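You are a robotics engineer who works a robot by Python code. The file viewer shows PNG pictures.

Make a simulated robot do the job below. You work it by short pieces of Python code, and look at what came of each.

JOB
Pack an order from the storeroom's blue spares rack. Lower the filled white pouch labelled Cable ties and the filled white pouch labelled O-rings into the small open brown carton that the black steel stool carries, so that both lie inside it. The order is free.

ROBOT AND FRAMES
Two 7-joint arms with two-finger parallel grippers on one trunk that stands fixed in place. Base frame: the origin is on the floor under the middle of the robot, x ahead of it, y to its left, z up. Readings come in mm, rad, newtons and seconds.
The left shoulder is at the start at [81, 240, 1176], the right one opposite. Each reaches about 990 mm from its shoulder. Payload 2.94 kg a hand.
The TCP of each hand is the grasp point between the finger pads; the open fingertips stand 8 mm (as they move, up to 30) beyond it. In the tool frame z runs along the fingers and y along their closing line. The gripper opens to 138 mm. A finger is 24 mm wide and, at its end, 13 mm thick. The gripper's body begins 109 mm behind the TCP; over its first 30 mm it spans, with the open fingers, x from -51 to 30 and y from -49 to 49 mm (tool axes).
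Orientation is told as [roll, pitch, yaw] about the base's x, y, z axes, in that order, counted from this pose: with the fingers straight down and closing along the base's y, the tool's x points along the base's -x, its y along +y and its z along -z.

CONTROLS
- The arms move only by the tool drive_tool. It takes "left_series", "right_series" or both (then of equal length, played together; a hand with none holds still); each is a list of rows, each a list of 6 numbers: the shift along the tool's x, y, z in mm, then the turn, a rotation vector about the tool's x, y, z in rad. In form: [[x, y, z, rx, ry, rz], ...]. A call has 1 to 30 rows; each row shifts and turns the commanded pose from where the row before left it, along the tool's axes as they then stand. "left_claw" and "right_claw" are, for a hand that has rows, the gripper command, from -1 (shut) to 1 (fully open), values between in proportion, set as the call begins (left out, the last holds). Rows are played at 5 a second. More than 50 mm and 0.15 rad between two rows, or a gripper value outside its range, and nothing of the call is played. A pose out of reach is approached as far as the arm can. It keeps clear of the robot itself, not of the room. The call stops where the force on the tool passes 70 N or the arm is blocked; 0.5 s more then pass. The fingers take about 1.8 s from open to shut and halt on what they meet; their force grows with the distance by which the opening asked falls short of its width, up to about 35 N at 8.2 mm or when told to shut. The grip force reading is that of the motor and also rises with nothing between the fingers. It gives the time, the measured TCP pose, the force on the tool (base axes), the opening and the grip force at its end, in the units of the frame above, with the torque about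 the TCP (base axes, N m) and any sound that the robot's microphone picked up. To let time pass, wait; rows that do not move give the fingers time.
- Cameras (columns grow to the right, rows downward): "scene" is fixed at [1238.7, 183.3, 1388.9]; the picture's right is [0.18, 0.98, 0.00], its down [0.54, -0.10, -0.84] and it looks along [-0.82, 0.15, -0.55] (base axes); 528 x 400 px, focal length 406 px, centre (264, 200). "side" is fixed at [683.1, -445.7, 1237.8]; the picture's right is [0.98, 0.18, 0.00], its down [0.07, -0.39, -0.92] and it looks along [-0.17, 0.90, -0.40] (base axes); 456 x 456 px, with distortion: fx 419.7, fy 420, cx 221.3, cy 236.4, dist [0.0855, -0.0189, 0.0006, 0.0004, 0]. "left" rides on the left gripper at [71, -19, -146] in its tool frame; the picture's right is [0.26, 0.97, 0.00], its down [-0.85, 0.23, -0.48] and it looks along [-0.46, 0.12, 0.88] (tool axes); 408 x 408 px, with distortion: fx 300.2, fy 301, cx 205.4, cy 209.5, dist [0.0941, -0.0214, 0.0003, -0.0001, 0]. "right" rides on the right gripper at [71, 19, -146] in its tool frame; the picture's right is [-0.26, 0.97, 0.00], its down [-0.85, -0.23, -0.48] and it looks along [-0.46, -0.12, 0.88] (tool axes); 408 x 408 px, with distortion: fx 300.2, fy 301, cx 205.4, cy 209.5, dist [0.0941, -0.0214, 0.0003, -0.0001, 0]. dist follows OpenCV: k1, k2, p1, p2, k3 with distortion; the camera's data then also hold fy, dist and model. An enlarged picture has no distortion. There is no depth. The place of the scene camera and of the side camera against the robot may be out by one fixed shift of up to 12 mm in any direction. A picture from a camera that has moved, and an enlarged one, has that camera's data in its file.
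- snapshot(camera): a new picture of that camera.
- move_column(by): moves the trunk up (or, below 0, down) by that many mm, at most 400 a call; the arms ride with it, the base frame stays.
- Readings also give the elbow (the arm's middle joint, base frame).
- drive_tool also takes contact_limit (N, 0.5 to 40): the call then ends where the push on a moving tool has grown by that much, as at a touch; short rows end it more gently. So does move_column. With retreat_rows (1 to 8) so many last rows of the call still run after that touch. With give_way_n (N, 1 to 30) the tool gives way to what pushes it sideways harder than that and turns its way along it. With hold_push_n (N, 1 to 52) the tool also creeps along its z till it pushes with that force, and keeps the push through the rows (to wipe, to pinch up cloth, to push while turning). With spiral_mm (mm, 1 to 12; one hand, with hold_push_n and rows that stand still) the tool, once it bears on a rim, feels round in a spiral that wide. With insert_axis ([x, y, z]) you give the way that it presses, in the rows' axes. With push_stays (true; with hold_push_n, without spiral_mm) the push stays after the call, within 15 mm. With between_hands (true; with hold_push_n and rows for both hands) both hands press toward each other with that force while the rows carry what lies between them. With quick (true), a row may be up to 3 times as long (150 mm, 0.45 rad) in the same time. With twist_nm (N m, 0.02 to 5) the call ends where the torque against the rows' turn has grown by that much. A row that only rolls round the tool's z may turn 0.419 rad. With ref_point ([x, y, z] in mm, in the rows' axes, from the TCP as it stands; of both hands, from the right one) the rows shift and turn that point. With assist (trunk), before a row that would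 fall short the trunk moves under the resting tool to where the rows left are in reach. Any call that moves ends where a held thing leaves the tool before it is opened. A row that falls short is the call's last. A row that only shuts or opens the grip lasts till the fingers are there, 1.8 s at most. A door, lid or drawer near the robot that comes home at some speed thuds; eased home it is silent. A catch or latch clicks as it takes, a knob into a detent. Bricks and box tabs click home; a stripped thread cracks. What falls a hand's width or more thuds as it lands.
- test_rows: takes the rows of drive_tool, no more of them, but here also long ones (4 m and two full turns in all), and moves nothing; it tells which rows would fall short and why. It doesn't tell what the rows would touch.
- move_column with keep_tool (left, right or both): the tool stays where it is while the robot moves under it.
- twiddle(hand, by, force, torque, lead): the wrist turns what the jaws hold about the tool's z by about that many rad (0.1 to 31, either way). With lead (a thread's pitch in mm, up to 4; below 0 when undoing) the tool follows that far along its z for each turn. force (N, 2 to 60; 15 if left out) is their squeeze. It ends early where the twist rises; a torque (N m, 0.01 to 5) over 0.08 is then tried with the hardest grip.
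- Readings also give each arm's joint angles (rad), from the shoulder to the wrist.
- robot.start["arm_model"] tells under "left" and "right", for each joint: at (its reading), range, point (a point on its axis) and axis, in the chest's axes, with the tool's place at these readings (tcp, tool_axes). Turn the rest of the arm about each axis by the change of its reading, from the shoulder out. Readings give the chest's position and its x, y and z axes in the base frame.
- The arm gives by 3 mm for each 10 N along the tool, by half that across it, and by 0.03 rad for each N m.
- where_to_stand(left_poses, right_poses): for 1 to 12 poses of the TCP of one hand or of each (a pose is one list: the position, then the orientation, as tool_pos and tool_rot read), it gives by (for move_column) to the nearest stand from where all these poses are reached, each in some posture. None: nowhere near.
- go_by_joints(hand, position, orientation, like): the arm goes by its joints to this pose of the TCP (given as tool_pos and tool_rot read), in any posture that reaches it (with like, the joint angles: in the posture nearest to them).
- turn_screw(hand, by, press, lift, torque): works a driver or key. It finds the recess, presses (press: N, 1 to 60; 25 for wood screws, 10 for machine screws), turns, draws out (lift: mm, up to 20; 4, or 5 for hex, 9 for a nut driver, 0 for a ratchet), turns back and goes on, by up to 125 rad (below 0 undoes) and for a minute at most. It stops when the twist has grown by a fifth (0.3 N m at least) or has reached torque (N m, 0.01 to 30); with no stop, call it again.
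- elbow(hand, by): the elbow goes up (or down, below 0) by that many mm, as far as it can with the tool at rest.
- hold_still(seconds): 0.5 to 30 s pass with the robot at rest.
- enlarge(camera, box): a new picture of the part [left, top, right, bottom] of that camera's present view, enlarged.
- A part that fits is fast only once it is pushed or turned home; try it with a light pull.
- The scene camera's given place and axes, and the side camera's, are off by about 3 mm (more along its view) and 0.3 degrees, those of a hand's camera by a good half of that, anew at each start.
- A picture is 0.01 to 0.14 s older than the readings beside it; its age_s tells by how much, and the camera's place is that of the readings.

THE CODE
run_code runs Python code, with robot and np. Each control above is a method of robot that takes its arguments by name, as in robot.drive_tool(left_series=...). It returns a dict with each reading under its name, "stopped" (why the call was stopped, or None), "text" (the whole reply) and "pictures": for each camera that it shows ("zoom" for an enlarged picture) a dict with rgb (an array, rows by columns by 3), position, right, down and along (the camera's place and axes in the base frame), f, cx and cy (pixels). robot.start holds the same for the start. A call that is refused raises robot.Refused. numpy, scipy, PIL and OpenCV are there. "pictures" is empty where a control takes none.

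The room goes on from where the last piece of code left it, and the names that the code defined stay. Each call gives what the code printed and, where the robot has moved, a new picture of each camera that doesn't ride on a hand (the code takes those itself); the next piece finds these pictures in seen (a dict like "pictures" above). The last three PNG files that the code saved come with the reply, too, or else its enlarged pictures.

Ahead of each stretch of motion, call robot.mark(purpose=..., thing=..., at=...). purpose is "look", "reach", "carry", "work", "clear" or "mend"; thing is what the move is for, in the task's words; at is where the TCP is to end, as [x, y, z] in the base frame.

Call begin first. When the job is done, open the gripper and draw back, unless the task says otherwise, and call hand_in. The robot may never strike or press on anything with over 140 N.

Request:
begin()

```text
The code runs in /workdir/runs/start0.
time: 0.0
left_tool_pos: [303.3, 411.0, 1117.0]
left_tool_rot: [0.0, 0.0, 0.0]
left_force: [0.4, -0.3, 0.9]
left_moment: [0.02, -0.02, 0.03]
left_grip_width: 138.0
left_gripper_force: 0.2
left_joint angles: [1.93, -0.023, 1.398, 2.164, -2.004, -1.925, -1.862]
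left_elbow: [429.8, 112.7, 1242.0]
right_tool_pos: [509.2, 49.3, 1168.2]
right_tool_rot: [0.001, 0.001, -0.002]
right_force: [-0.2, -0.5, 0.1]
right_moment: [-0.03, -0.02, 0.01]
right_grip_width: 138.1
right_gripper_force: 0.0
right_joint angles: [2.103, 0.649, -1.361, 1.328, -1.101, 1.724, -1.976]
right_elbow: [406.2, -280.9, 1355.6]
trunk travel left (down, up): [-323.0, 411.0]
chest position: [37.7, 0.7, 1151.8]
chest axes: [[0.9945, -0.0004, -0.1043], [0.0004, 1.0, -0.0001], [0.1043, 0.0001, 0.9945]]
at 0 s; pictures: scene, side
```

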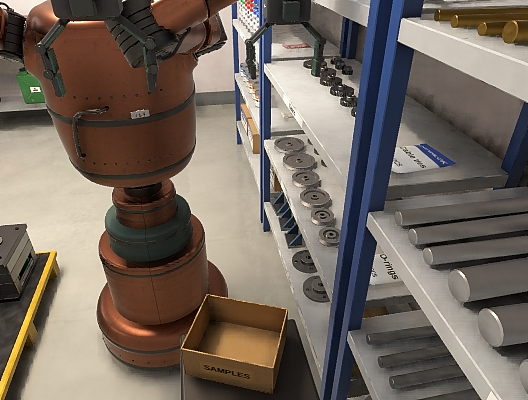

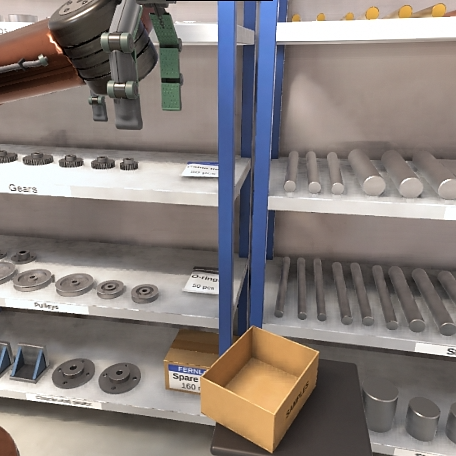

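```python
from PIL import Image
import json
print(robot.start.keys())
print(robot.start['arm_model'])
for k,v in robot.start['pictures'].items():
    print(k,{a:b for a,b in v.items() if a!='rgb'})
def sv(p,name,scale=1):
    im=Image.fromarray(p['rgb'])
    if scale!=1: im=im.resize((int(im.width*scale),int(im.height*scale)),Image.LANCZOS)
    im.save(name)
sv(robot.start['pictures']['scene'],'a.png',2)
sv(robot.start['pictures']['side'],'b.png',2)
r=robot.snapshot(camera='left'); sv(r['pictures']['left'],'c.png',2)
```

```text
dict_keys(['stopped', 'text', 'time', 'left_tool_pos', 'left_tool_rot', 'left_force', 'left_moment', 'left_grip_width', 'left_gripper_force', 'left_joint angles', 'left_elbow', 'right_tool_pos', 'right_tool_rot', 'right_force', 'right_moment', 'right_grip_width', 'right_gripper_force', 'right_joint angles', 'right_elbow', 'trunk travel left (down, up)', 'chest position', 'chest axes', 'pictures', 'arm_model'])
{'left': {'at': [1.93033, -0.02251, 1.39871, 2.16438, -2.00294, -1.92492, -1.86279], 'range': [[-1.15192, 2.96706], [-0.40143, 2.56563], [-2.56563, 2.56563], [0.03491, 2.51327], [-2.86234, 2.86234], [-2.00713, 2.00713], [-3.00197, 3.00197]], 'point': [[19.6, 174.8, 0.1], [40.0, 240.0, 28.4], [139.7, 194.9, 53.7], [379.7, 115.5, 129.7], [373.5, 218.7, 180.1], [239.6, 411.0, 248.1], [245.3, 411.0, 193.4]], 'axis': [[0.0001, -0.9553, -0.2956], [-0.3522, -0.2767, 0.8941], [-0.8877, 0.4014, -0.2254], [-0.3978, -0.4222, 0.8146], [0.3044, -0.8983, -0.3169], [0.9525, 0.2875, 0.1], [-0.1044, -0.0001, 0.9945]], 'slides': [False, False, False, False, False, False, False], 'tcp': [266.4, 411.0, -7.5], 'tool_axes': [[-0.9945, 0.0004, -0.1044], [0.0004, 1.0, 0.0002], [0.1044, 0.0001, -0.9945]]}, 'right': {'at': [2.10382, 0.65014, -1.36083, 1.32889, -1.10043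, 1.72421, -1.97519], 'range': [[-1.15192, 2.96706], [-0.40143, 2.56563], [-2.56563, 2.56563], [0.03491, 2.51327], [-2.86234, 2.86234], [-2.00713, 2.00713], [-3.00197, 3.00197]], 'point': [[19.6, -175.1, 0.1], [38.4, -239.3, 31.6], [129.2, -260.2, 94.2], [347.0, -278.1, 242.4], [411.6, -190.9, 280.6], [439.0, 48.3, 320.2], [444.7, 48.4, 265.5]], 'axis': [[-0.0001, -0.9554, 0.2954], [0.5085, -0.2544, -0.8226], [0.8088, -0.1867, 0.5577], [-0.5589, 0.0511, 0.8277], [0.3714, 0.9078, 0.1947], [-0.9142, 0.3942, -0.0941], [0.1035, 0.0026, -0.9946]], 'slides': [False, False, False, False, False, False, False], 'tcp': [465.6, 49.0, 64.6], 'tool_axes': [[-0.9946, 0.0008, -0.1035], [0.0005, 1.0, 0.0027], [0.1035, 0.0026, -0.9946]]}}
scene {'position': array([1238.7,  183.3, 1388.9]), 'right': array([0.1819, 0.9833, 0.    ]), 'down': array([ 0.5364, -0.0992, -0.8381]), 'along': array([-0.8241,  0.1525, -0.5455]), 'f': 406.3, 'cx': 264.0, 'cy': 200.0, 'age_s': 0.12}
right {'position': array([ 438.6,   68.2, 1313. ]), 'right': array([2.639e-01, 9.646e-01, 7.000e-04]), 'down': array([ 0.8488, -0.2327,  0.4748]), 'along': array([ 0.4581, -0.1246, -0.8801]), 'f': 300.2, 'cx': 205.4, 'cy': 209.5, 'fy': 301.0, 'dist': array([ 0.0941, -0.0214,  0.0003, -0.0001,  0.    ]), 'model': 'radial', 'age_s': 0.142}
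left {'position': array([ 233. ,  390.7, 1263.9]), 'right': array([-0.262 ,  0.9651,  0.0011]), 'down': array([0.8496, 0.2301, 0.4745]), 'along': array([ 0.4577,  0.1252, -0.8802]), 'f': 300.2, 'cx': 205.4, 'cy': 209.5, 'fy': 301.0, 'dist': array([ 0.0941, -0.0214,  0.0003, -0.0001,  0.    ]), 'model': 'radial', 'age_s': 0.119}
side {'position': array([ 683.1, -445.7, 1237.8]), 'right': array([0.983 , 0.1836, 0.    ]), 'down': array([ 0.0735, -0.3935, -0.9164]), 'along': array([-0.1683,  0.9008, -0.4003]), 'f': 419.7, 'cx': 221.3, 'cy': 236.4, 'fy': 420.0, 'dist': array([ 0.0855, -0.0189,  0.0006,  0.0004,  0.    ]), 'model': 'radial', 'age_s': 0.115}
at 0 s; pictures: a.png, b.png, c.png
```

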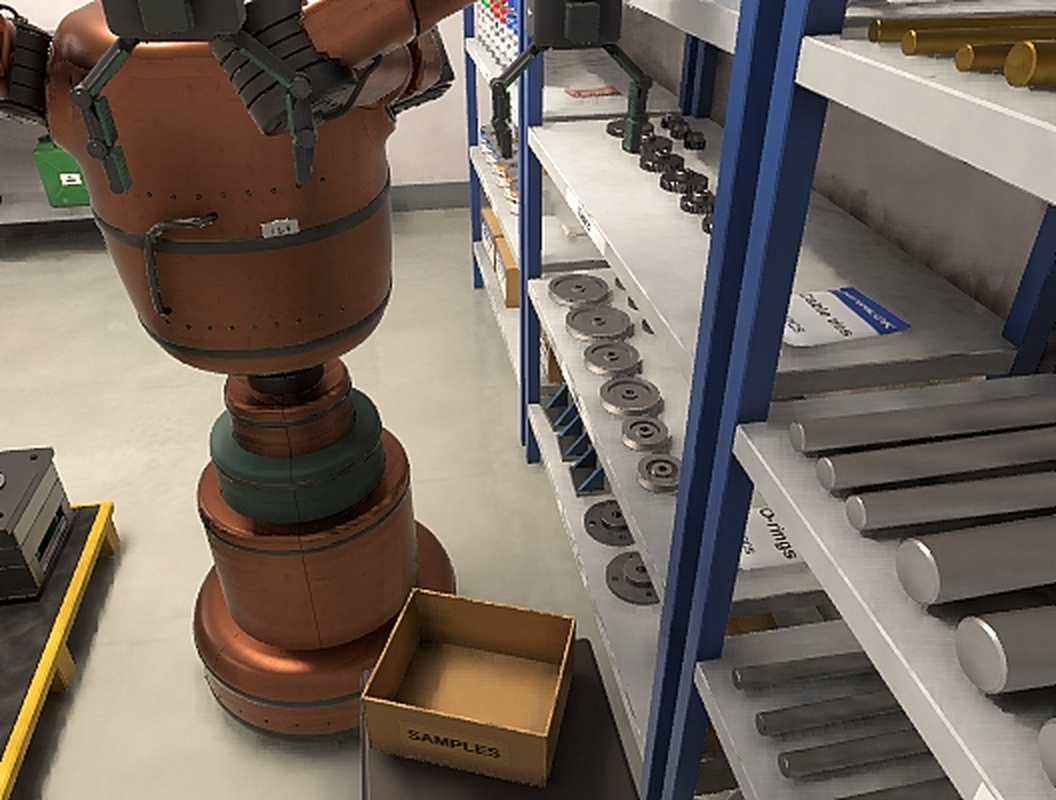

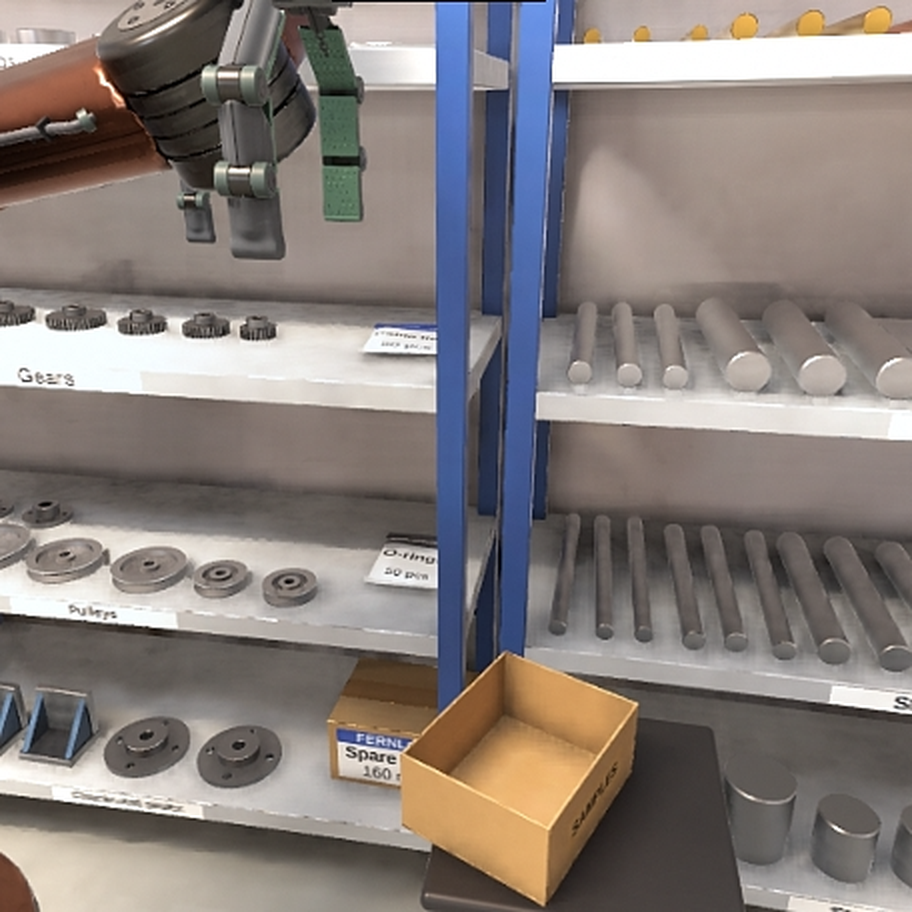

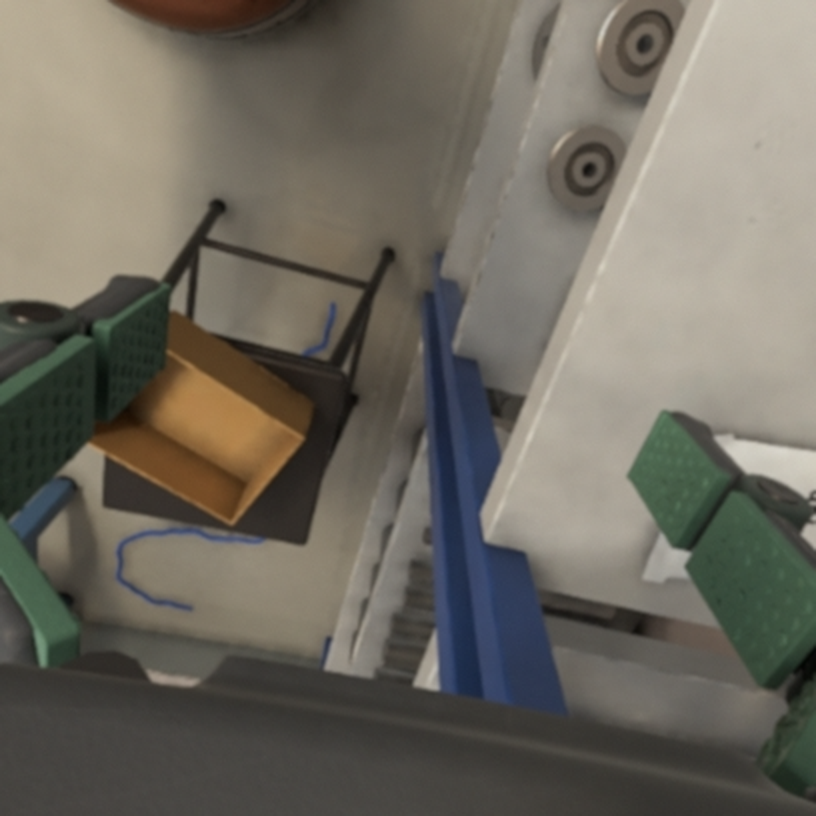

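```python
Z={}
def zoom(cam,box,name):
    r=robot.enlarge(camera=cam,box=box); p=r['pictures']['zoom']; Z[name]=p
    print(name,p['rgb'].shape,{a:b for a,b in p.items() if a!='rgb'})
    sv(p,name+'.png',2)
    return p
zoom('side',[160,135,250,225],'s1')
zoom('side',[160,240,250,330],'s2')
zoom('scene',[370,115,470,205],'c1')
```

```text
s1 (456, 456, 3) {'position': array([ 683.1, -445.7, 1237.8]), 'right': array([0.983 , 0.1836, 0.    ]), 'down': array([ 0.0735, -0.3935, -0.9164]), 'along': array([-0.1683,  0.9008, -0.4003]), 'f': 2128.7, 'cx': 310.5, 'cy': 512.6, 'age_s': 0.115}
s2 (456, 456, 3) {'position': array([ 683.1, -445.7, 1237.8]), 'right': array([0.983 , 0.1836, 0.    ]), 'down': array([ 0.0735, -0.3935, -0.9164]), 'along': array([-0.1683,  0.9008, -0.4003]), 'f': 2128.7, 'cx': 310.5, 'cy': -17.2, 'age_s': 0.115}
c1 (400, 528, 3) {'position': array([1238.7,  183.3, 1388.9]), 'right': array([0.1819, 0.9833, 0.    ]), 'down': array([ 0.5364, -0.0992, -0.8381]), 'along': array([-0.8241,  0.1525, -0.5455]), 'f': 1805.7, 'cx': -429.3, 'cy': 377.8, 'age_s': 0.12}
at 0 s; pictures: s1.png, s2.png, c1.png
```

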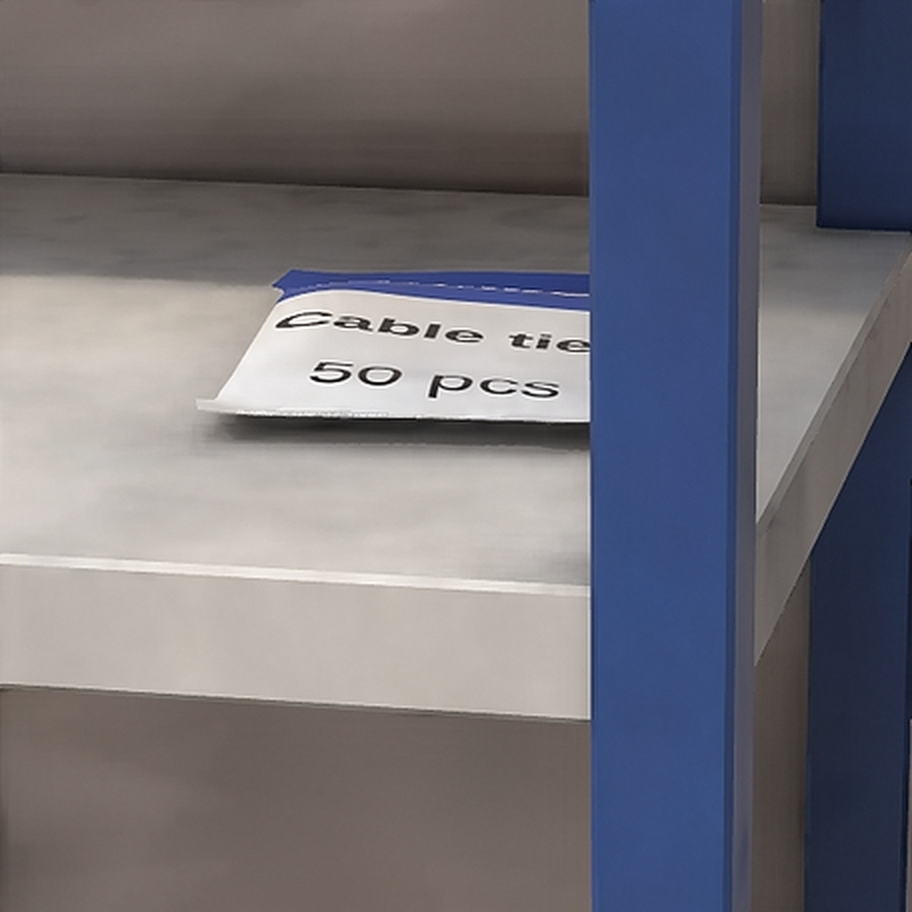

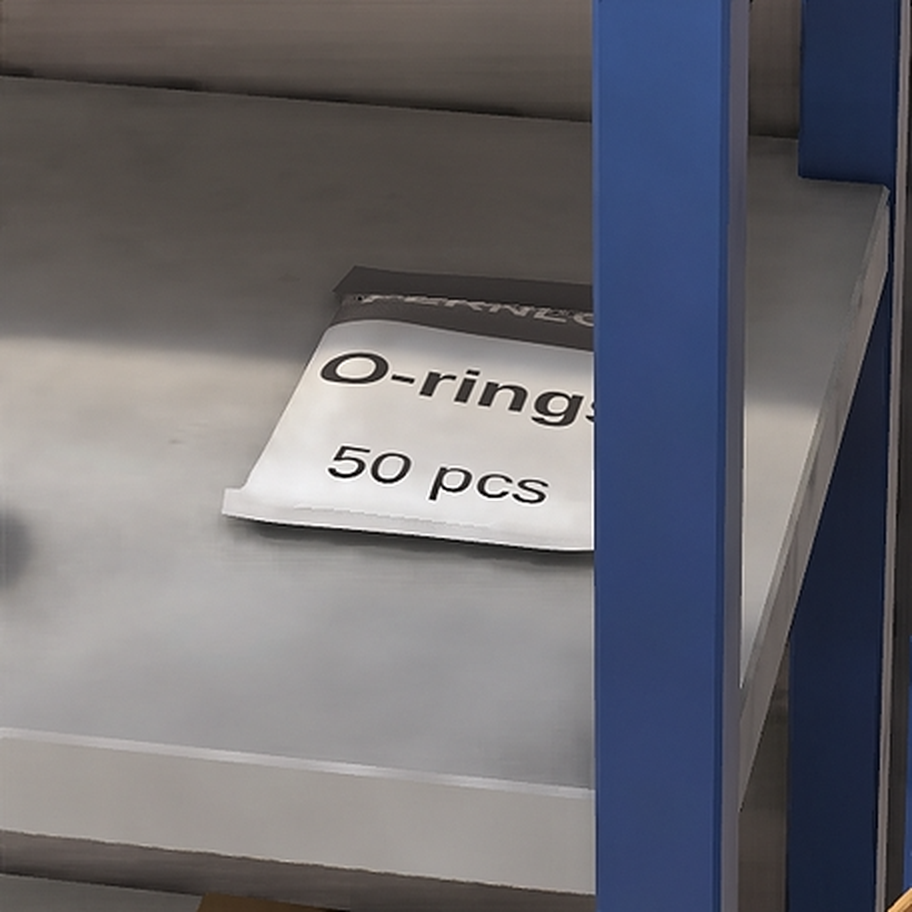

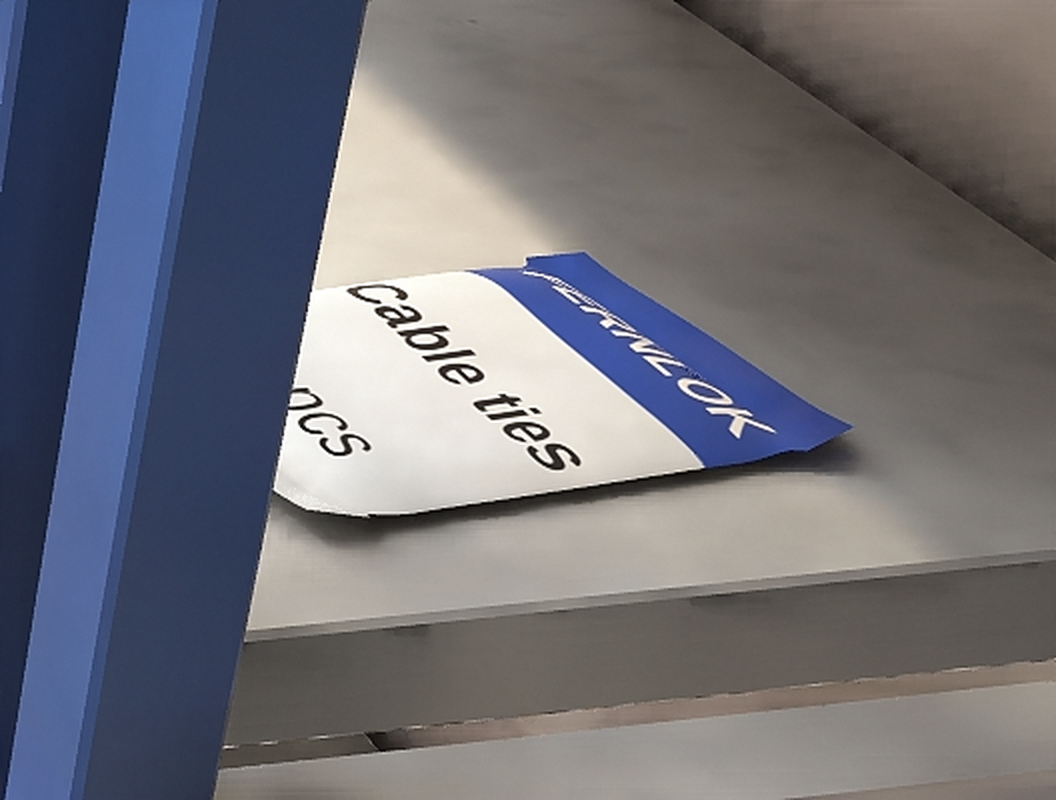

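```python
zoom('scene',[330,220,430,320],'c2')
zoom('scene',[165,280,325,400],'c3')
zoom('side',[190,310,335,455],'s3')
```

```text
c2 (400, 528, 3) {'position': array([1238.7,  183.3, 1388.9]), 'right': array([0.1819, 0.9833, 0.    ]), 'down': array([ 0.5364, -0.0992, -0.8381]), 'along': array([-0.8241,  0.1525, -0.5455]), 'f': 1625.1, 'cx': -200.0, 'cy': -80.0, 'age_s': 0.12}
c3 (400, 528, 3) {'position': array([1238.7,  183.3, 1388.9]), 'right': array([0.1819, 0.9833, 0.    ]), 'down': array([ 0.5364, -0.0992, -0.8381]), 'along': array([-0.8241,  0.1525, -0.5455]), 'f': 1340.7, 'cx': 326.7, 'cy': -260.0, 'age_s': 0.12}
s3 (456, 456, 3) {'position': array([ 683.1, -445.7, 1237.8]), 'right': array([0.983 , 0.1836, 0.    ]), 'down': array([ 0.0735, -0.3935, -0.9164]), 'along': array([-0.1683,  0.9008, -0.4003]), 'f': 1330.7, 'cx': 98.8, 'cy': -226.3, 'age_s': 0.115}
at 0 s; pictures: c2.png, c3.png, s3.png
```

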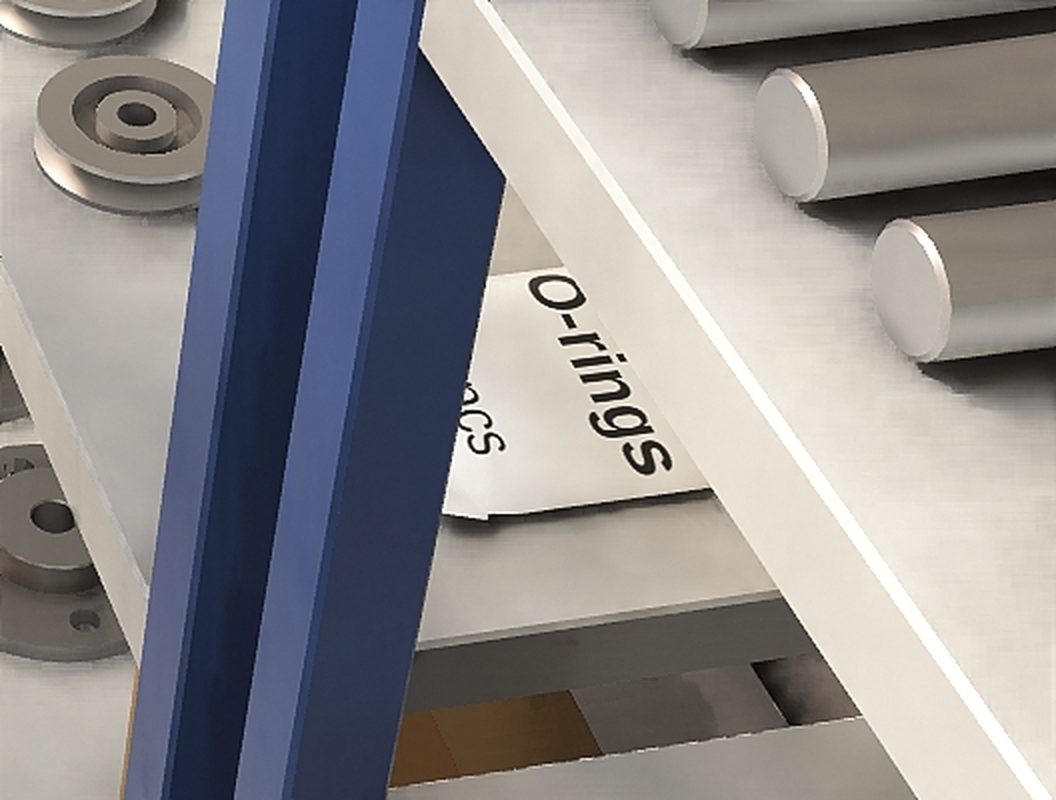

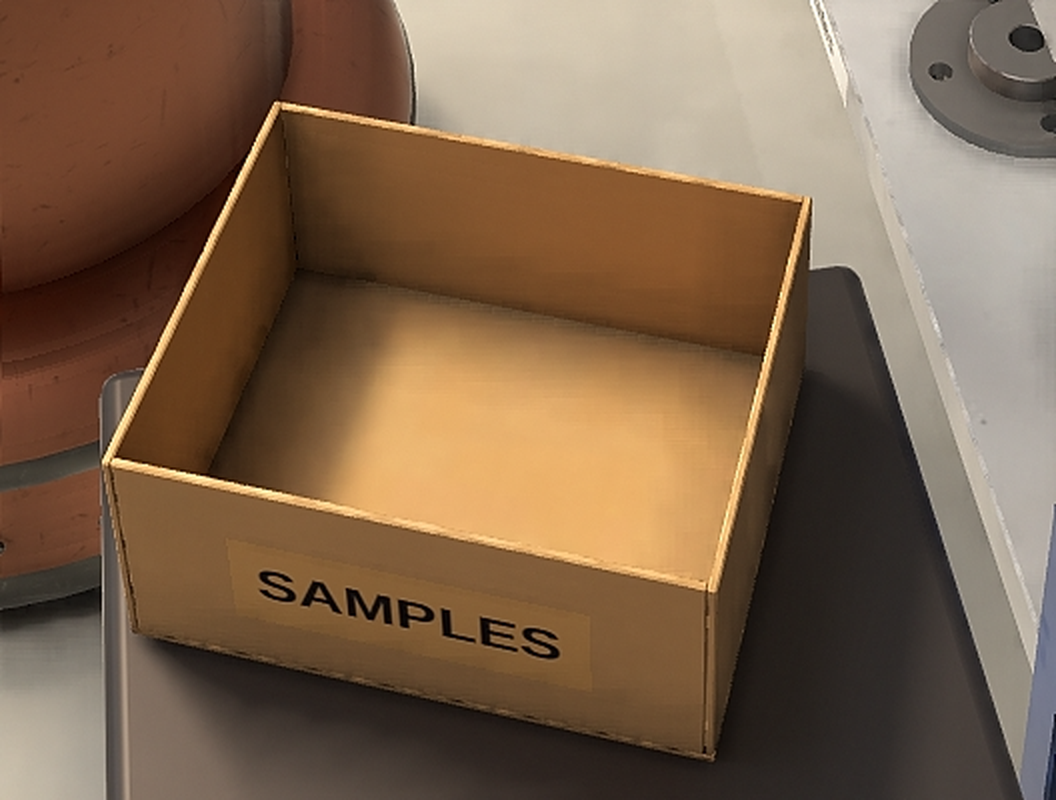

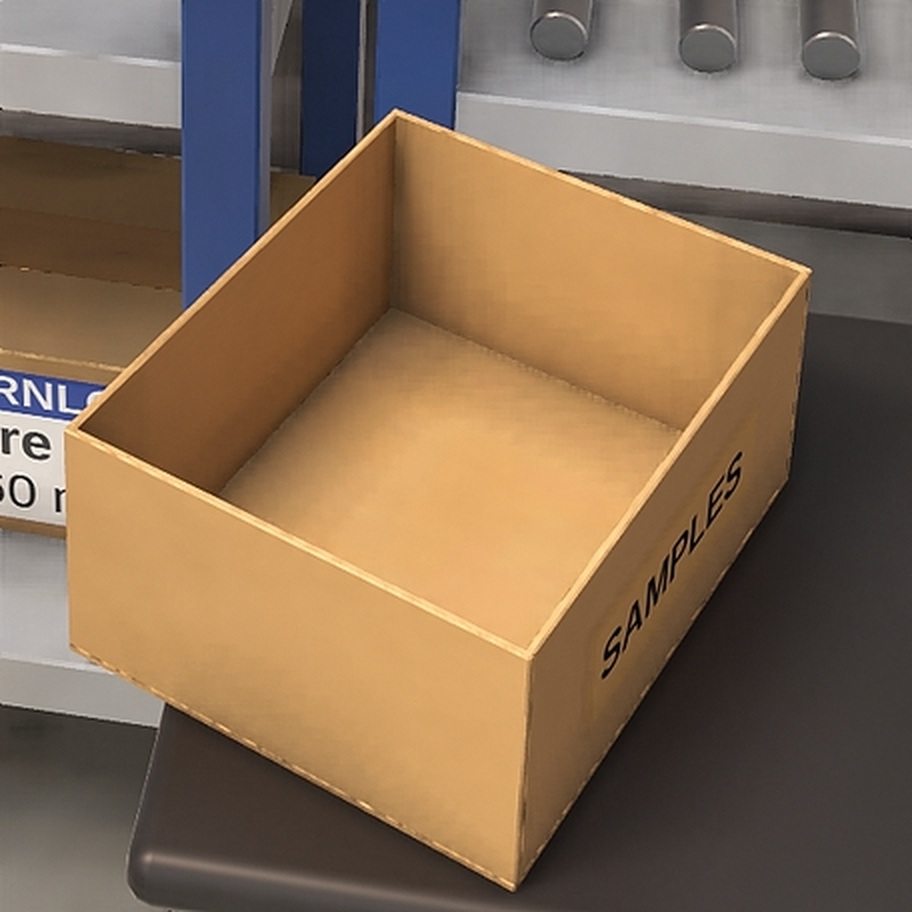

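```python
r=robot.snapshot(camera='right'); sv(r['pictures']['right'],'r0.png',2); Z['r0']=r['pictures']['right']
Z['l0']=robot.snapshot(camera='left')['pictures']['left']
zoom('left',[228,170,408,350],'l1')
zoom('left',[20,130,180,290],'l2')
```

```text
l1 (408, 408, 3) {'position': array([ 233. ,  390.7, 1263.9]), 'right': array([-0.262 ,  0.9651,  0.0011]), 'down': array([0.8496, 0.2301, 0.4745]), 'along': array([ 0.4577,  0.1252, -0.8802]), 'f': 692.8, 'cx': -47.3, 'cy': 90.7, 'age_s': 0.119}
l2 (408, 408, 3) {'position': array([ 233. ,  390.7, 1263.9]), 'right': array([-0.262 ,  0.9651,  0.0011]), 'down': array([0.8496, 0.2301, 0.4745]), 'along': array([ 0.4577,  0.1252, -0.8802]), 'f': 772.6, 'cx': 467.7, 'cy': 202.7, 'age_s': 0.119}
at 0 s; pictures: r0.png, l1.png, l2.png
```

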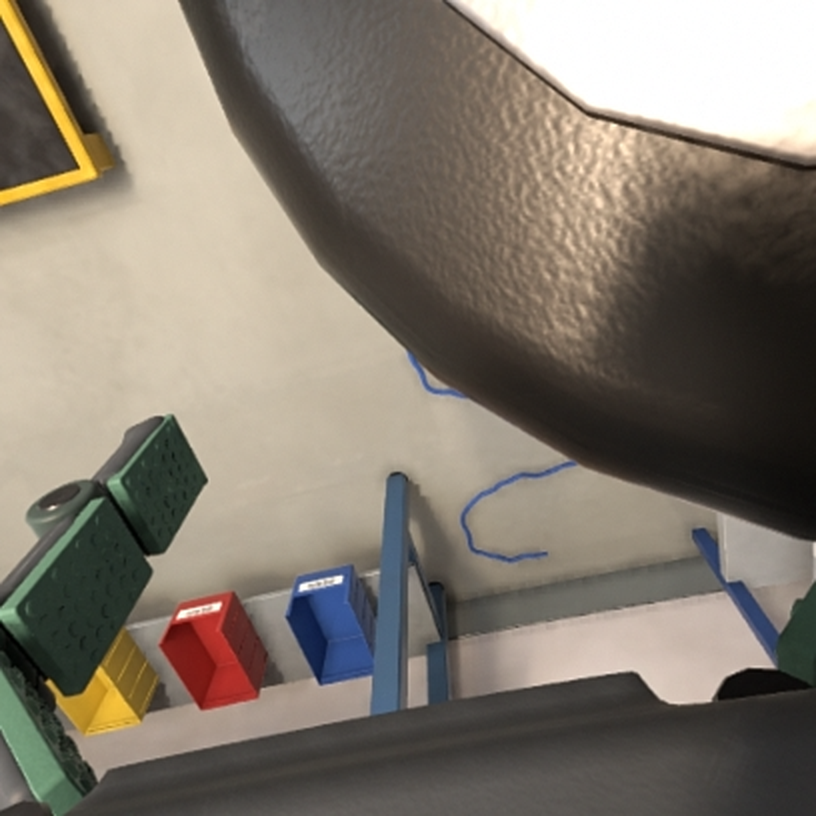

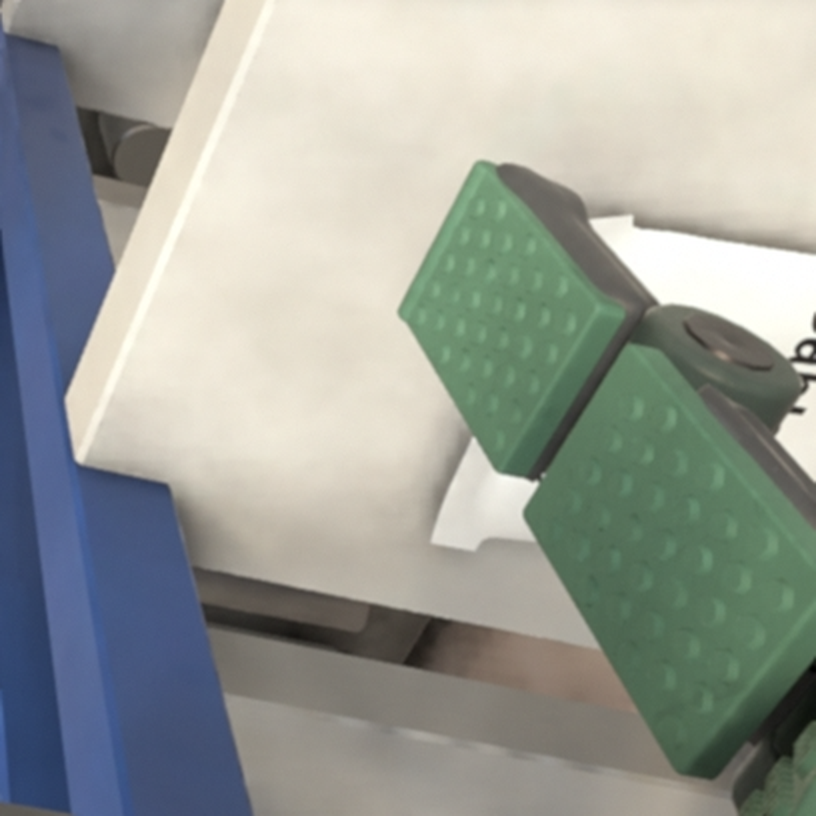

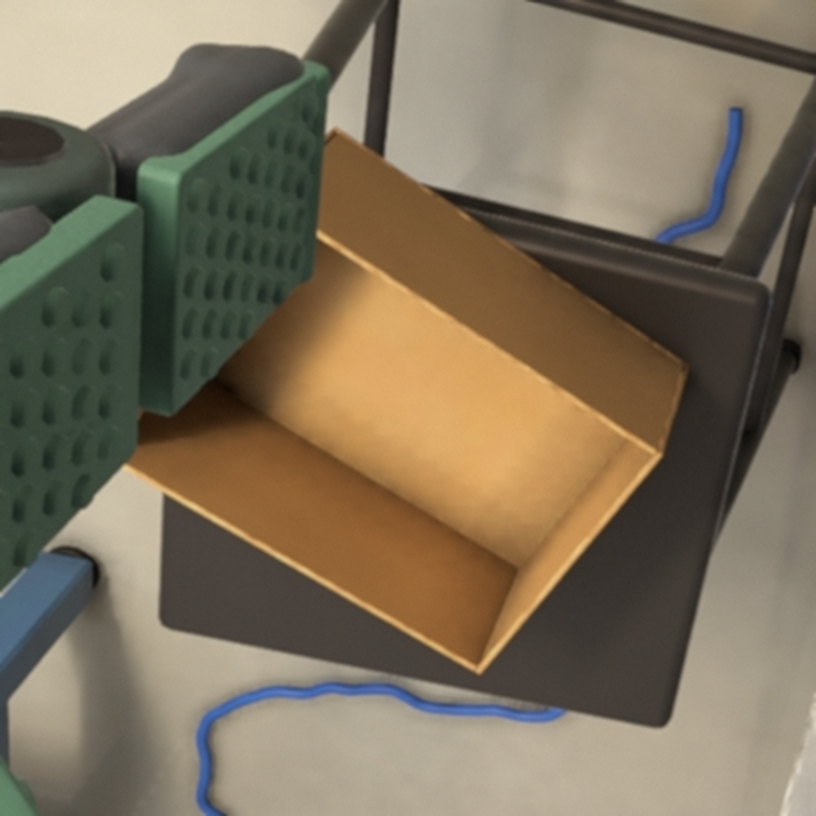

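```python
import cv2
np.set_printoptions(precision=1,suppress=True)
Z['sc']=robot.start['pictures']['scene']; Z['si']=robot.start['pictures']['side']
def ray(name,u,v,s=2):
    p=Z[name] if isinstance(name,str) else name
    u=u/s; v=v/s
    fx=p['f']; fy=p.get('fy',fx)
    if 'dist' in p:
        K=np.array([[fx,0,p['cx']],[0,fy,p['cy']],[0,0,1]])
        x,y=cv2.undistortPoints(np.array([[[u,v]]],float),K,np.array(p['dist'])).ravel()
    else:
        x=(u-p['cx'])/fx; y=(v-p['cy'])/fy
    d=np.array(p['right'])*x+np.array(p['down'])*y+np.array(p['along'])
    return np.array(p['position'],float),d/np.linalg.norm(d)
def tri(*obs):
    A=np.zeros((3,3));b=np.zeros(3);R=[]
    for o in obs:
        c,d=ray(*o);M=np.eye(3)-np.outer(d,d);A+=M;b+=M@c;R.append((c,M))
    x=np.linalg.solve(A,b)
    return x,np.array([np.linalg.norm(M@(x-c)) for c,M in R])
def hit(o,ax,val):
    c,d=ray(*o);return c+d*(val-c[ax])/d[ax]
def proj(name,P,s=2):
    p=Z[name] if isinstance(name,str) else name
    q=np.array(P,float)-p['position']; x=q@p['right']/(q@p['along']); y=q@p['down']/(q@p['along'])
    if 'dist' in p:
        k=p['dist'];r2=x*x+y*y;f=1+k[0]*r2+k[1]*r2*r2; x*=f;y*=f
    return np.array([x*p['f']+p['cx'],y*p.get('fy',p['f'])+p['cy']])*s
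print('carton rim')
print(tri(('c3',278,103),('s3',66,430)))
print(tri(('c3',810,199),('s3',396,110),('l2',661,455)))
print(tri(('c3',712,590),('s3',811,271),('l2',480,673)))
print(tri(('c3',105,463),('s3',529,659)))
print('carton bottom')
print(tri(('c3',134,632),('s3',515,890)))
print(tri(('c3',713,759),('s3',789,480)))
print('cable ties: far left corner, near left corner, C, etc')
print(tri(('s1',290,270),('c1',583,252)))
print(tri(('s1',273,287),('c1',526,257)))
print('s of pcs',tri(('s1',540,388),('c1',347,446)))
print('e cable',tri(('s1',464,335),('c1',464,372)))
print('C',tri(('s1',303,320),('c1',376,294)))
print('near left',tri(('s1',215,399),('l1',632,217)))
print('orings')
print('O',tri(('s2',356,368),('c2',555,292)))
print('n',tri(('s2',502,398),('c2',606,382)))
print('s of pcs',tri(('s2',533,492),('c2',486,444)))
print('pulley', tri(('si',290,580),('c2',135,113),('l0',589,169)))
```

```text
carton rim
(array([526.3, 175.5, 662.4]), array([0.7, 0.7]))
(array([604.9, 360.7, 660. ]), array([3.8, 1.7, 3. ]))
(array([750.9, 296.4, 659.6]), array([4.6, 2.2, 4. ]))
(array([672.3, 111.2, 663. ]), array([0.5, 0.5]))
carton bottom
(array([672.6, 111. , 574.3]), array([0.4, 0.4]))
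(array([752.9, 292.7, 575. ]), array([0., 0.]))
cable ties: far left corner, near left corner, C, etc
(array([352.7, 782.3, 931. ]), array([1.6, 1.6]))
(array([352. , 764.5, 930.3]), array([1.3, 1.3]))
s of pcs (array([455.6, 656.5, 932.7]), array([1.9, 1.9]))
e cable (array([423.2, 707. , 933.5]), array([1.5, 1.5]))
C (array([377.5, 703. , 936.3]), array([1.8, 1.8]))
near left (array([366.9, 637.6, 930.5]), array([2.5, 2.5]))
orings
O (array([382.2, 709.4, 576.3]), array([1.6, 1.6]))
n (array([429.3, 708.7, 571.8]), array([0.4, 0.4]))
s of pcs (array([451.2, 652.5, 572. ]), array([1., 1.]))
pulley (array([256.7, 586.9, 583.4]), array([1.6, 3. , 1.8]))
at 0 s; pictures: none, as the robot has not moved
```

```python
def plane(o1,o2):
    c,d1=ray(*o1);_,d2=ray(*o2);n=np.cross(d1,d2);return c,n/np.linalg.norm(n)
def onplane(o,pl):
    c,d=ray(*o);return c+d*((pl[0]-c)@pl[1])/(d@pl[1])
print('upper shelf front top edge')
pl=plane(('s1',0,555),('s1',590,588))
for o in [('l1',80,459),('l1',272,0),('l0',712,0)]: print(onplane(o,pl))
print('upper shelf side edge')
pl=plane(('c1',245,630),('c1',1056,550))
for o in [('s1',757,520),('s1',908,235),('l1',195,568),('l1',596,648)]: print(onplane(o,pl))
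print('lower shelf side edge')
pl=plane(('c2',418,641),('c2',778,589))
for o in [('s2',741,685),('s2',884,188)]: print(onplane(o,pl))
print('lower shelf front edge')
pl=plane(('s2',0,729),('s2',595,790))
for o in [('l0',455,352),('l0',563,0)]: print(onplane(o,pl))
zoom('side',[150,0,310,160],'s4')
zoom('side',[0,130,230,360],'s5')
zoom('scene',[230,0,450,165],'c4')
```

```text
upper shelf front top edge
[490.6 517.5 924. ]
[333.  517.2 923.9]
[167.9 513.7 924.8]
upper shelf side edge
[524.6 591.8 920.5]
[522.7 921.4 918.7]
[526.1 569.8 921.5]
[525.3 716.6 920.7]
lower shelf side edge
[526.6 579.1 560.1]
[526.  904.1 559.3]
lower shelf front edge
[492.3 519.3 560.8]
[131.3 511.3 564. ]
s4 (456, 456, 3) {'position': array([ 683.1, -445.7, 1237.8]), 'right': array([1. , 0.2, 0. ]), 'down': array([ 0.1, -0.4, -0.9]), 'along': array([-0.2,  0.9, -0.4]), 'f': 1202.9, 'cx': 203.3, 'cy': 660.9, 'age_s': 0.115}
s5 (456, 456, 3) {'position': array([ 683.1, -445.7, 1237.8]), 'right': array([1. , 0.2, 0. ]), 'down': array([ 0.1, -0.4, -0.9]), 'along': array([-0.2,  0.9, -0.4]), 'f': 838.1, 'cx': 435.7, 'cy': 211.2, 'age_s': 0.115}
c4 (400, 528, 3) {'position': array([1238.7,  183.3, 1388.9]), 'right': array([0.2, 1. , 0. ]), 'down': array([ 0.5, -0.1, -0.8]), 'along': array([-0.8,  0.2, -0.5]), 'f': 975.1, 'cx': 81.6, 'cy': 480.0, 'age_s': 0.12}
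at 0 s; pictures: s4.png, s5.png, c4.png
```

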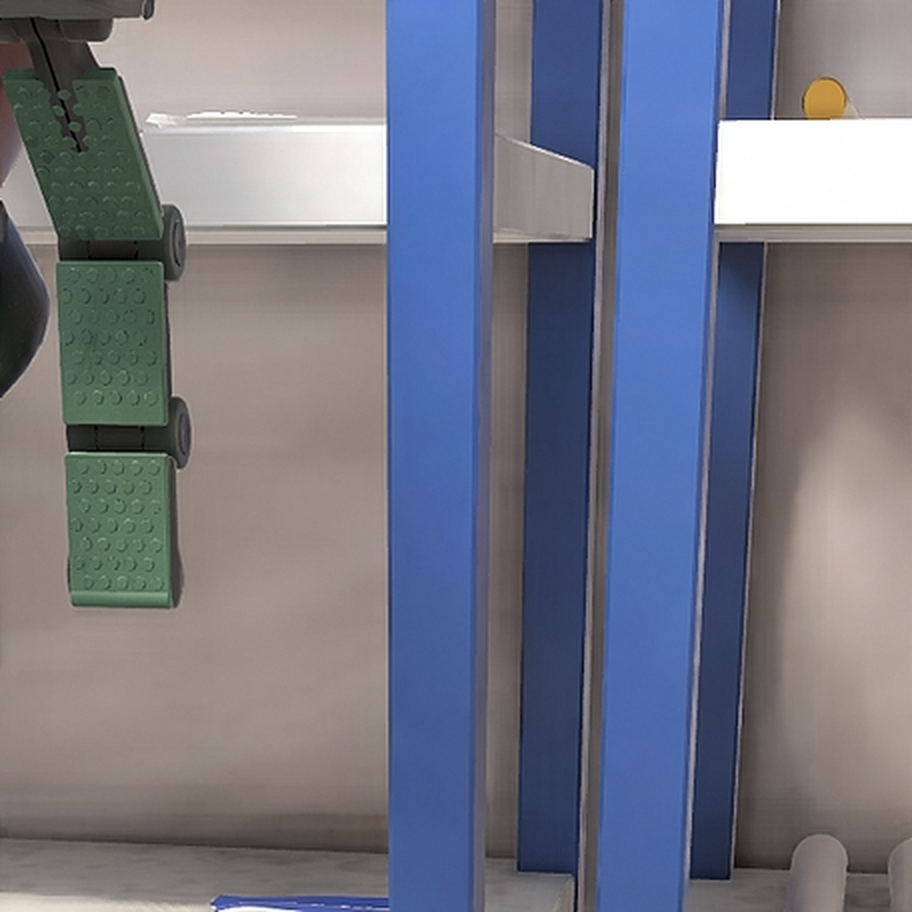

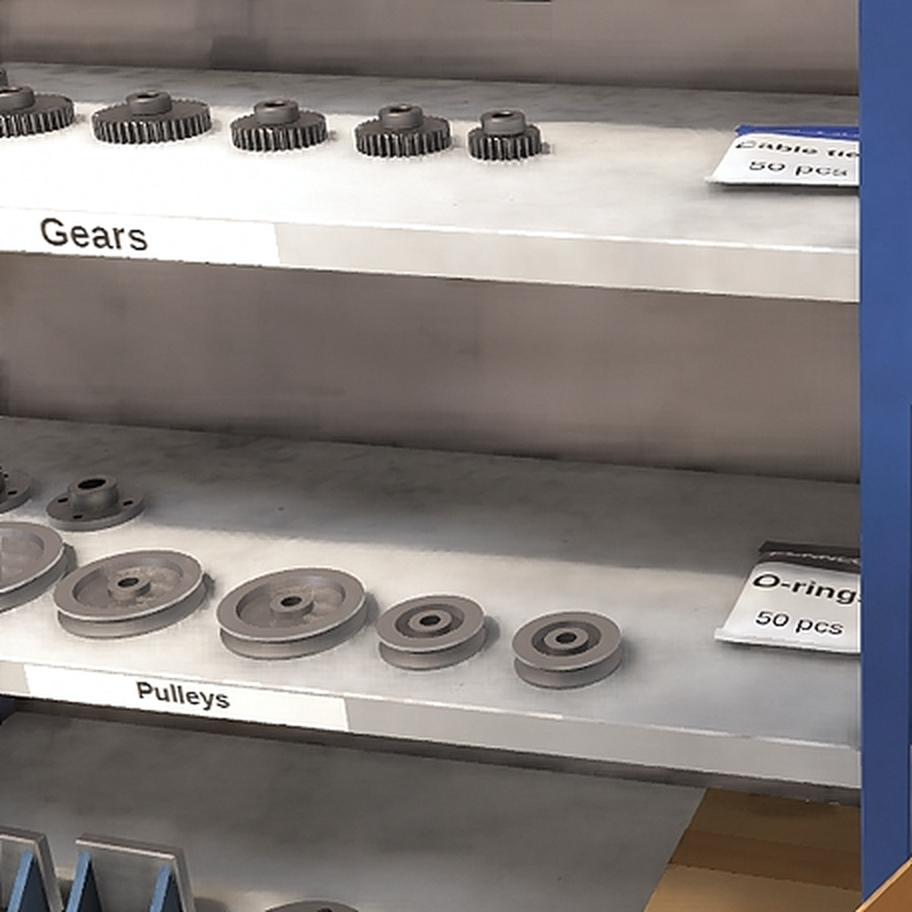

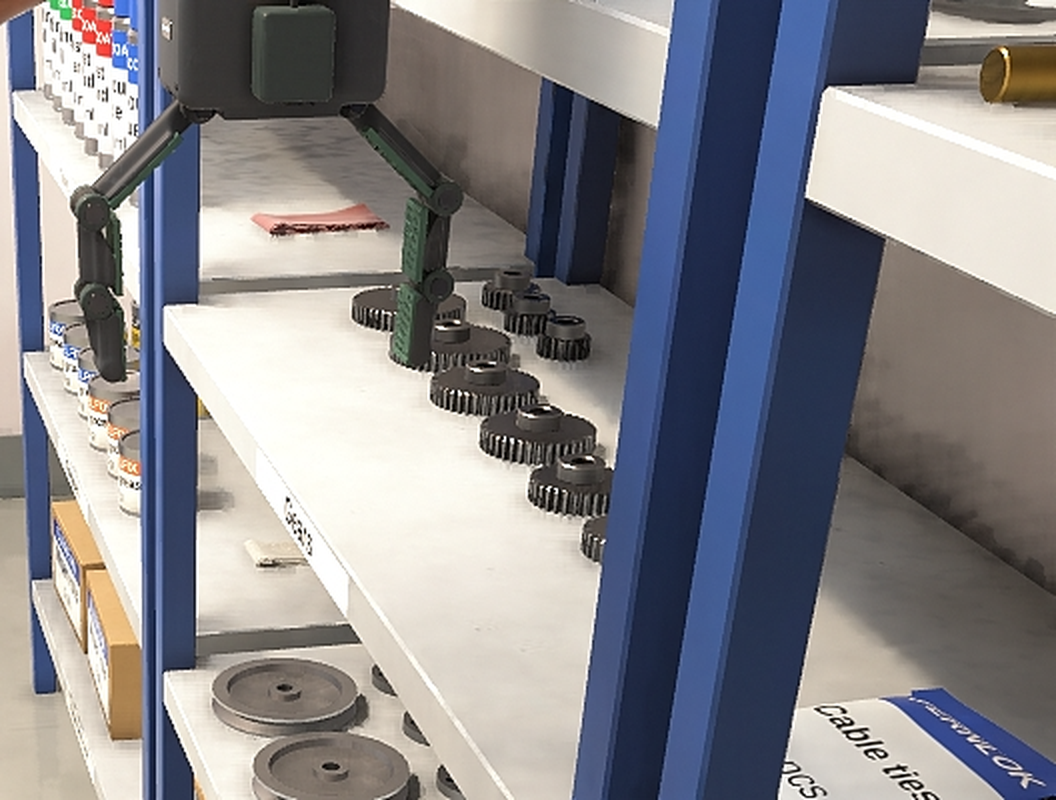

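```python
print('cable ties outline z=929')
for o in [('s1',196,408),('s1',198,399),('s1',215,399),('s1',283,292),('s1',273,287),('s1',290,270),('s1',590,421),('s1',590,275),('c1',583,252),('c1',853,427),('c1',808,451),('c1',704,468),('c1',374,516),('c1',305,511),('l1',432,543),('l1',476,550),('l1',485,539),('l1',535,541),('l1',632,216),('l1',636,228),('l1',815,254)]:
    print(o,hit(o,2,929))
print('orings outline z=569')
for o in [('s2',222,512),('s2',226,488),('s2',243,488),('s2',333,291),('s2',354,266),('s2',593,549),('s2',593,285),('c2',443,513),('c2',488,519),('c2',492,514),('c2',712,487),('c2',490,277),('c2',563,267)]:
    print(o,hit(o,2,569))
print('post', hit(('s1',591,586),1,516), hit(('s1',740,586),1,516), hit(('s4',387,230),1,516),hit(('s4',387,122),1,516), hit(('s1',590,718),1,516))
print('gear',hit(('s5',505,150),2,921),'pulley',hit(('s5',622,650),2,570),hit(('s5',512,650),2,570))
zoom('side',[172,145,232,205],'s6')
zoom('side',[165,0,235,60],'s7')
zoom('scene',[385,130,465,190],'c5')
```

```text
cable ties outline z=929
('s1', 196, 408) [363.2 639.1 929. ]
('s1', 198, 399) [361.2 648.1 929. ]
('s1', 215, 399) [365.8 648.9 929. ]
('s1', 283, 292) [353.3 769.2 929. ]
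('s1', 273, 287) [348.7 774.7 929. ]
('s1', 290, 270) [348.3 796.4 929. ]
('s1', 590, 421) [470.7 645.9 929. ]
('s1', 590, 275) [439.5 807.  929. ]
('c1', 583, 252) [352.1 782.9 929. ]
('c1', 853, 427) [467.7 798.4 929. ]
('c1', 808, 451) [478.  778.6 929. ]
('c1', 704, 468) [481.6 746.1 929. ]
('c1', 374, 516) [489.9 647.7 929. ]
('c1', 305, 511) [484.2 631.3 929. ]
('l1', 432, 543) [489.9 635.3 929. ]
('l1', 476, 550) [488.9 650.2 929. ]
('l1', 485, 539) [483.9 650.9 929. ]
('l1', 535, 541) [480.5 666.7 929. ]
('l1', 632, 216) [364.8 636.6 929. ]
('l1', 636, 228) [368.  639.6 929. ]
('l1', 815, 254) [362.4 692.8 929. ]
orings outline z=569
('s2', 222, 512) [359.  630.1 569. ]
('s2', 226, 488) [356.4 644.1 569. ]
('s2', 243, 488) [361.5 645.  569. ]
('s2', 333, 291) [357.2 774.8 569. ]
('s2', 354, 266) [359.8 793.5 569. ]
('s2', 593, 549) [473.6 629.8 569. ]
('s2', 593, 285) [441.8 794.9 569. ]
('c2', 443, 513) [479.4 624.6 569. ]
('c2', 488, 519) [485.1 638.9 569. ]
('c2', 492, 514) [483.  641.3 569. ]
('c2', 712, 487) [484.7 723.3 569. ]
('c2', 490, 277) [364.  692.1 569. ]
('c2', 563, 267) [363.6 722.1 569. ]
post [496.1 516.  925. ] [532.3 516.  927.1] [ 496.   516.  1251.7] [ 496.2  516.  1287.6] [495.7 516.  891.4]
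gear [185.1 719.6 921. ] pulley [295.5 597.9 570. ] [213.4 582.6 570. ]
s6 (456, 456, 3) {'position': array([ 683.1, -445.7, 1237.8]), 'right': array([1. , 0.2, 0. ]), 'down': array([ 0.1, -0.4, -0.9]), 'along': array([-0.2,  0.9, -0.4]), 'f': 3193.1, 'cx': 374.3, 'cy': 693.5, 'age_s': 0.115}
s7 (456, 456, 3) {'position': array([ 683.1, -445.7, 1237.8]), 'right': array([1. , 0.2, 0. ]), 'down': array([ 0.1, -0.4, -0.9]), 'along': array([-0.2,  0.9, -0.4]), 'f': 2775.7, 'cx': 366.7, 'cy': 1525.3, 'age_s': 0.115}
c5 (400, 528, 3) {'position': array([1238.7,  183.3, 1388.9]), 'right': array([0.2, 1. , 0. ]), 'down': array([ 0.5, -0.1, -0.8]), 'along': array([-0.8,  0.2, -0.5]), 'f': 2681.4, 'cx': -798.6, 'cy': 464.0, 'age_s': 0.12}
at 0 s; pictures: s6.png, s7.png, c5.png
```

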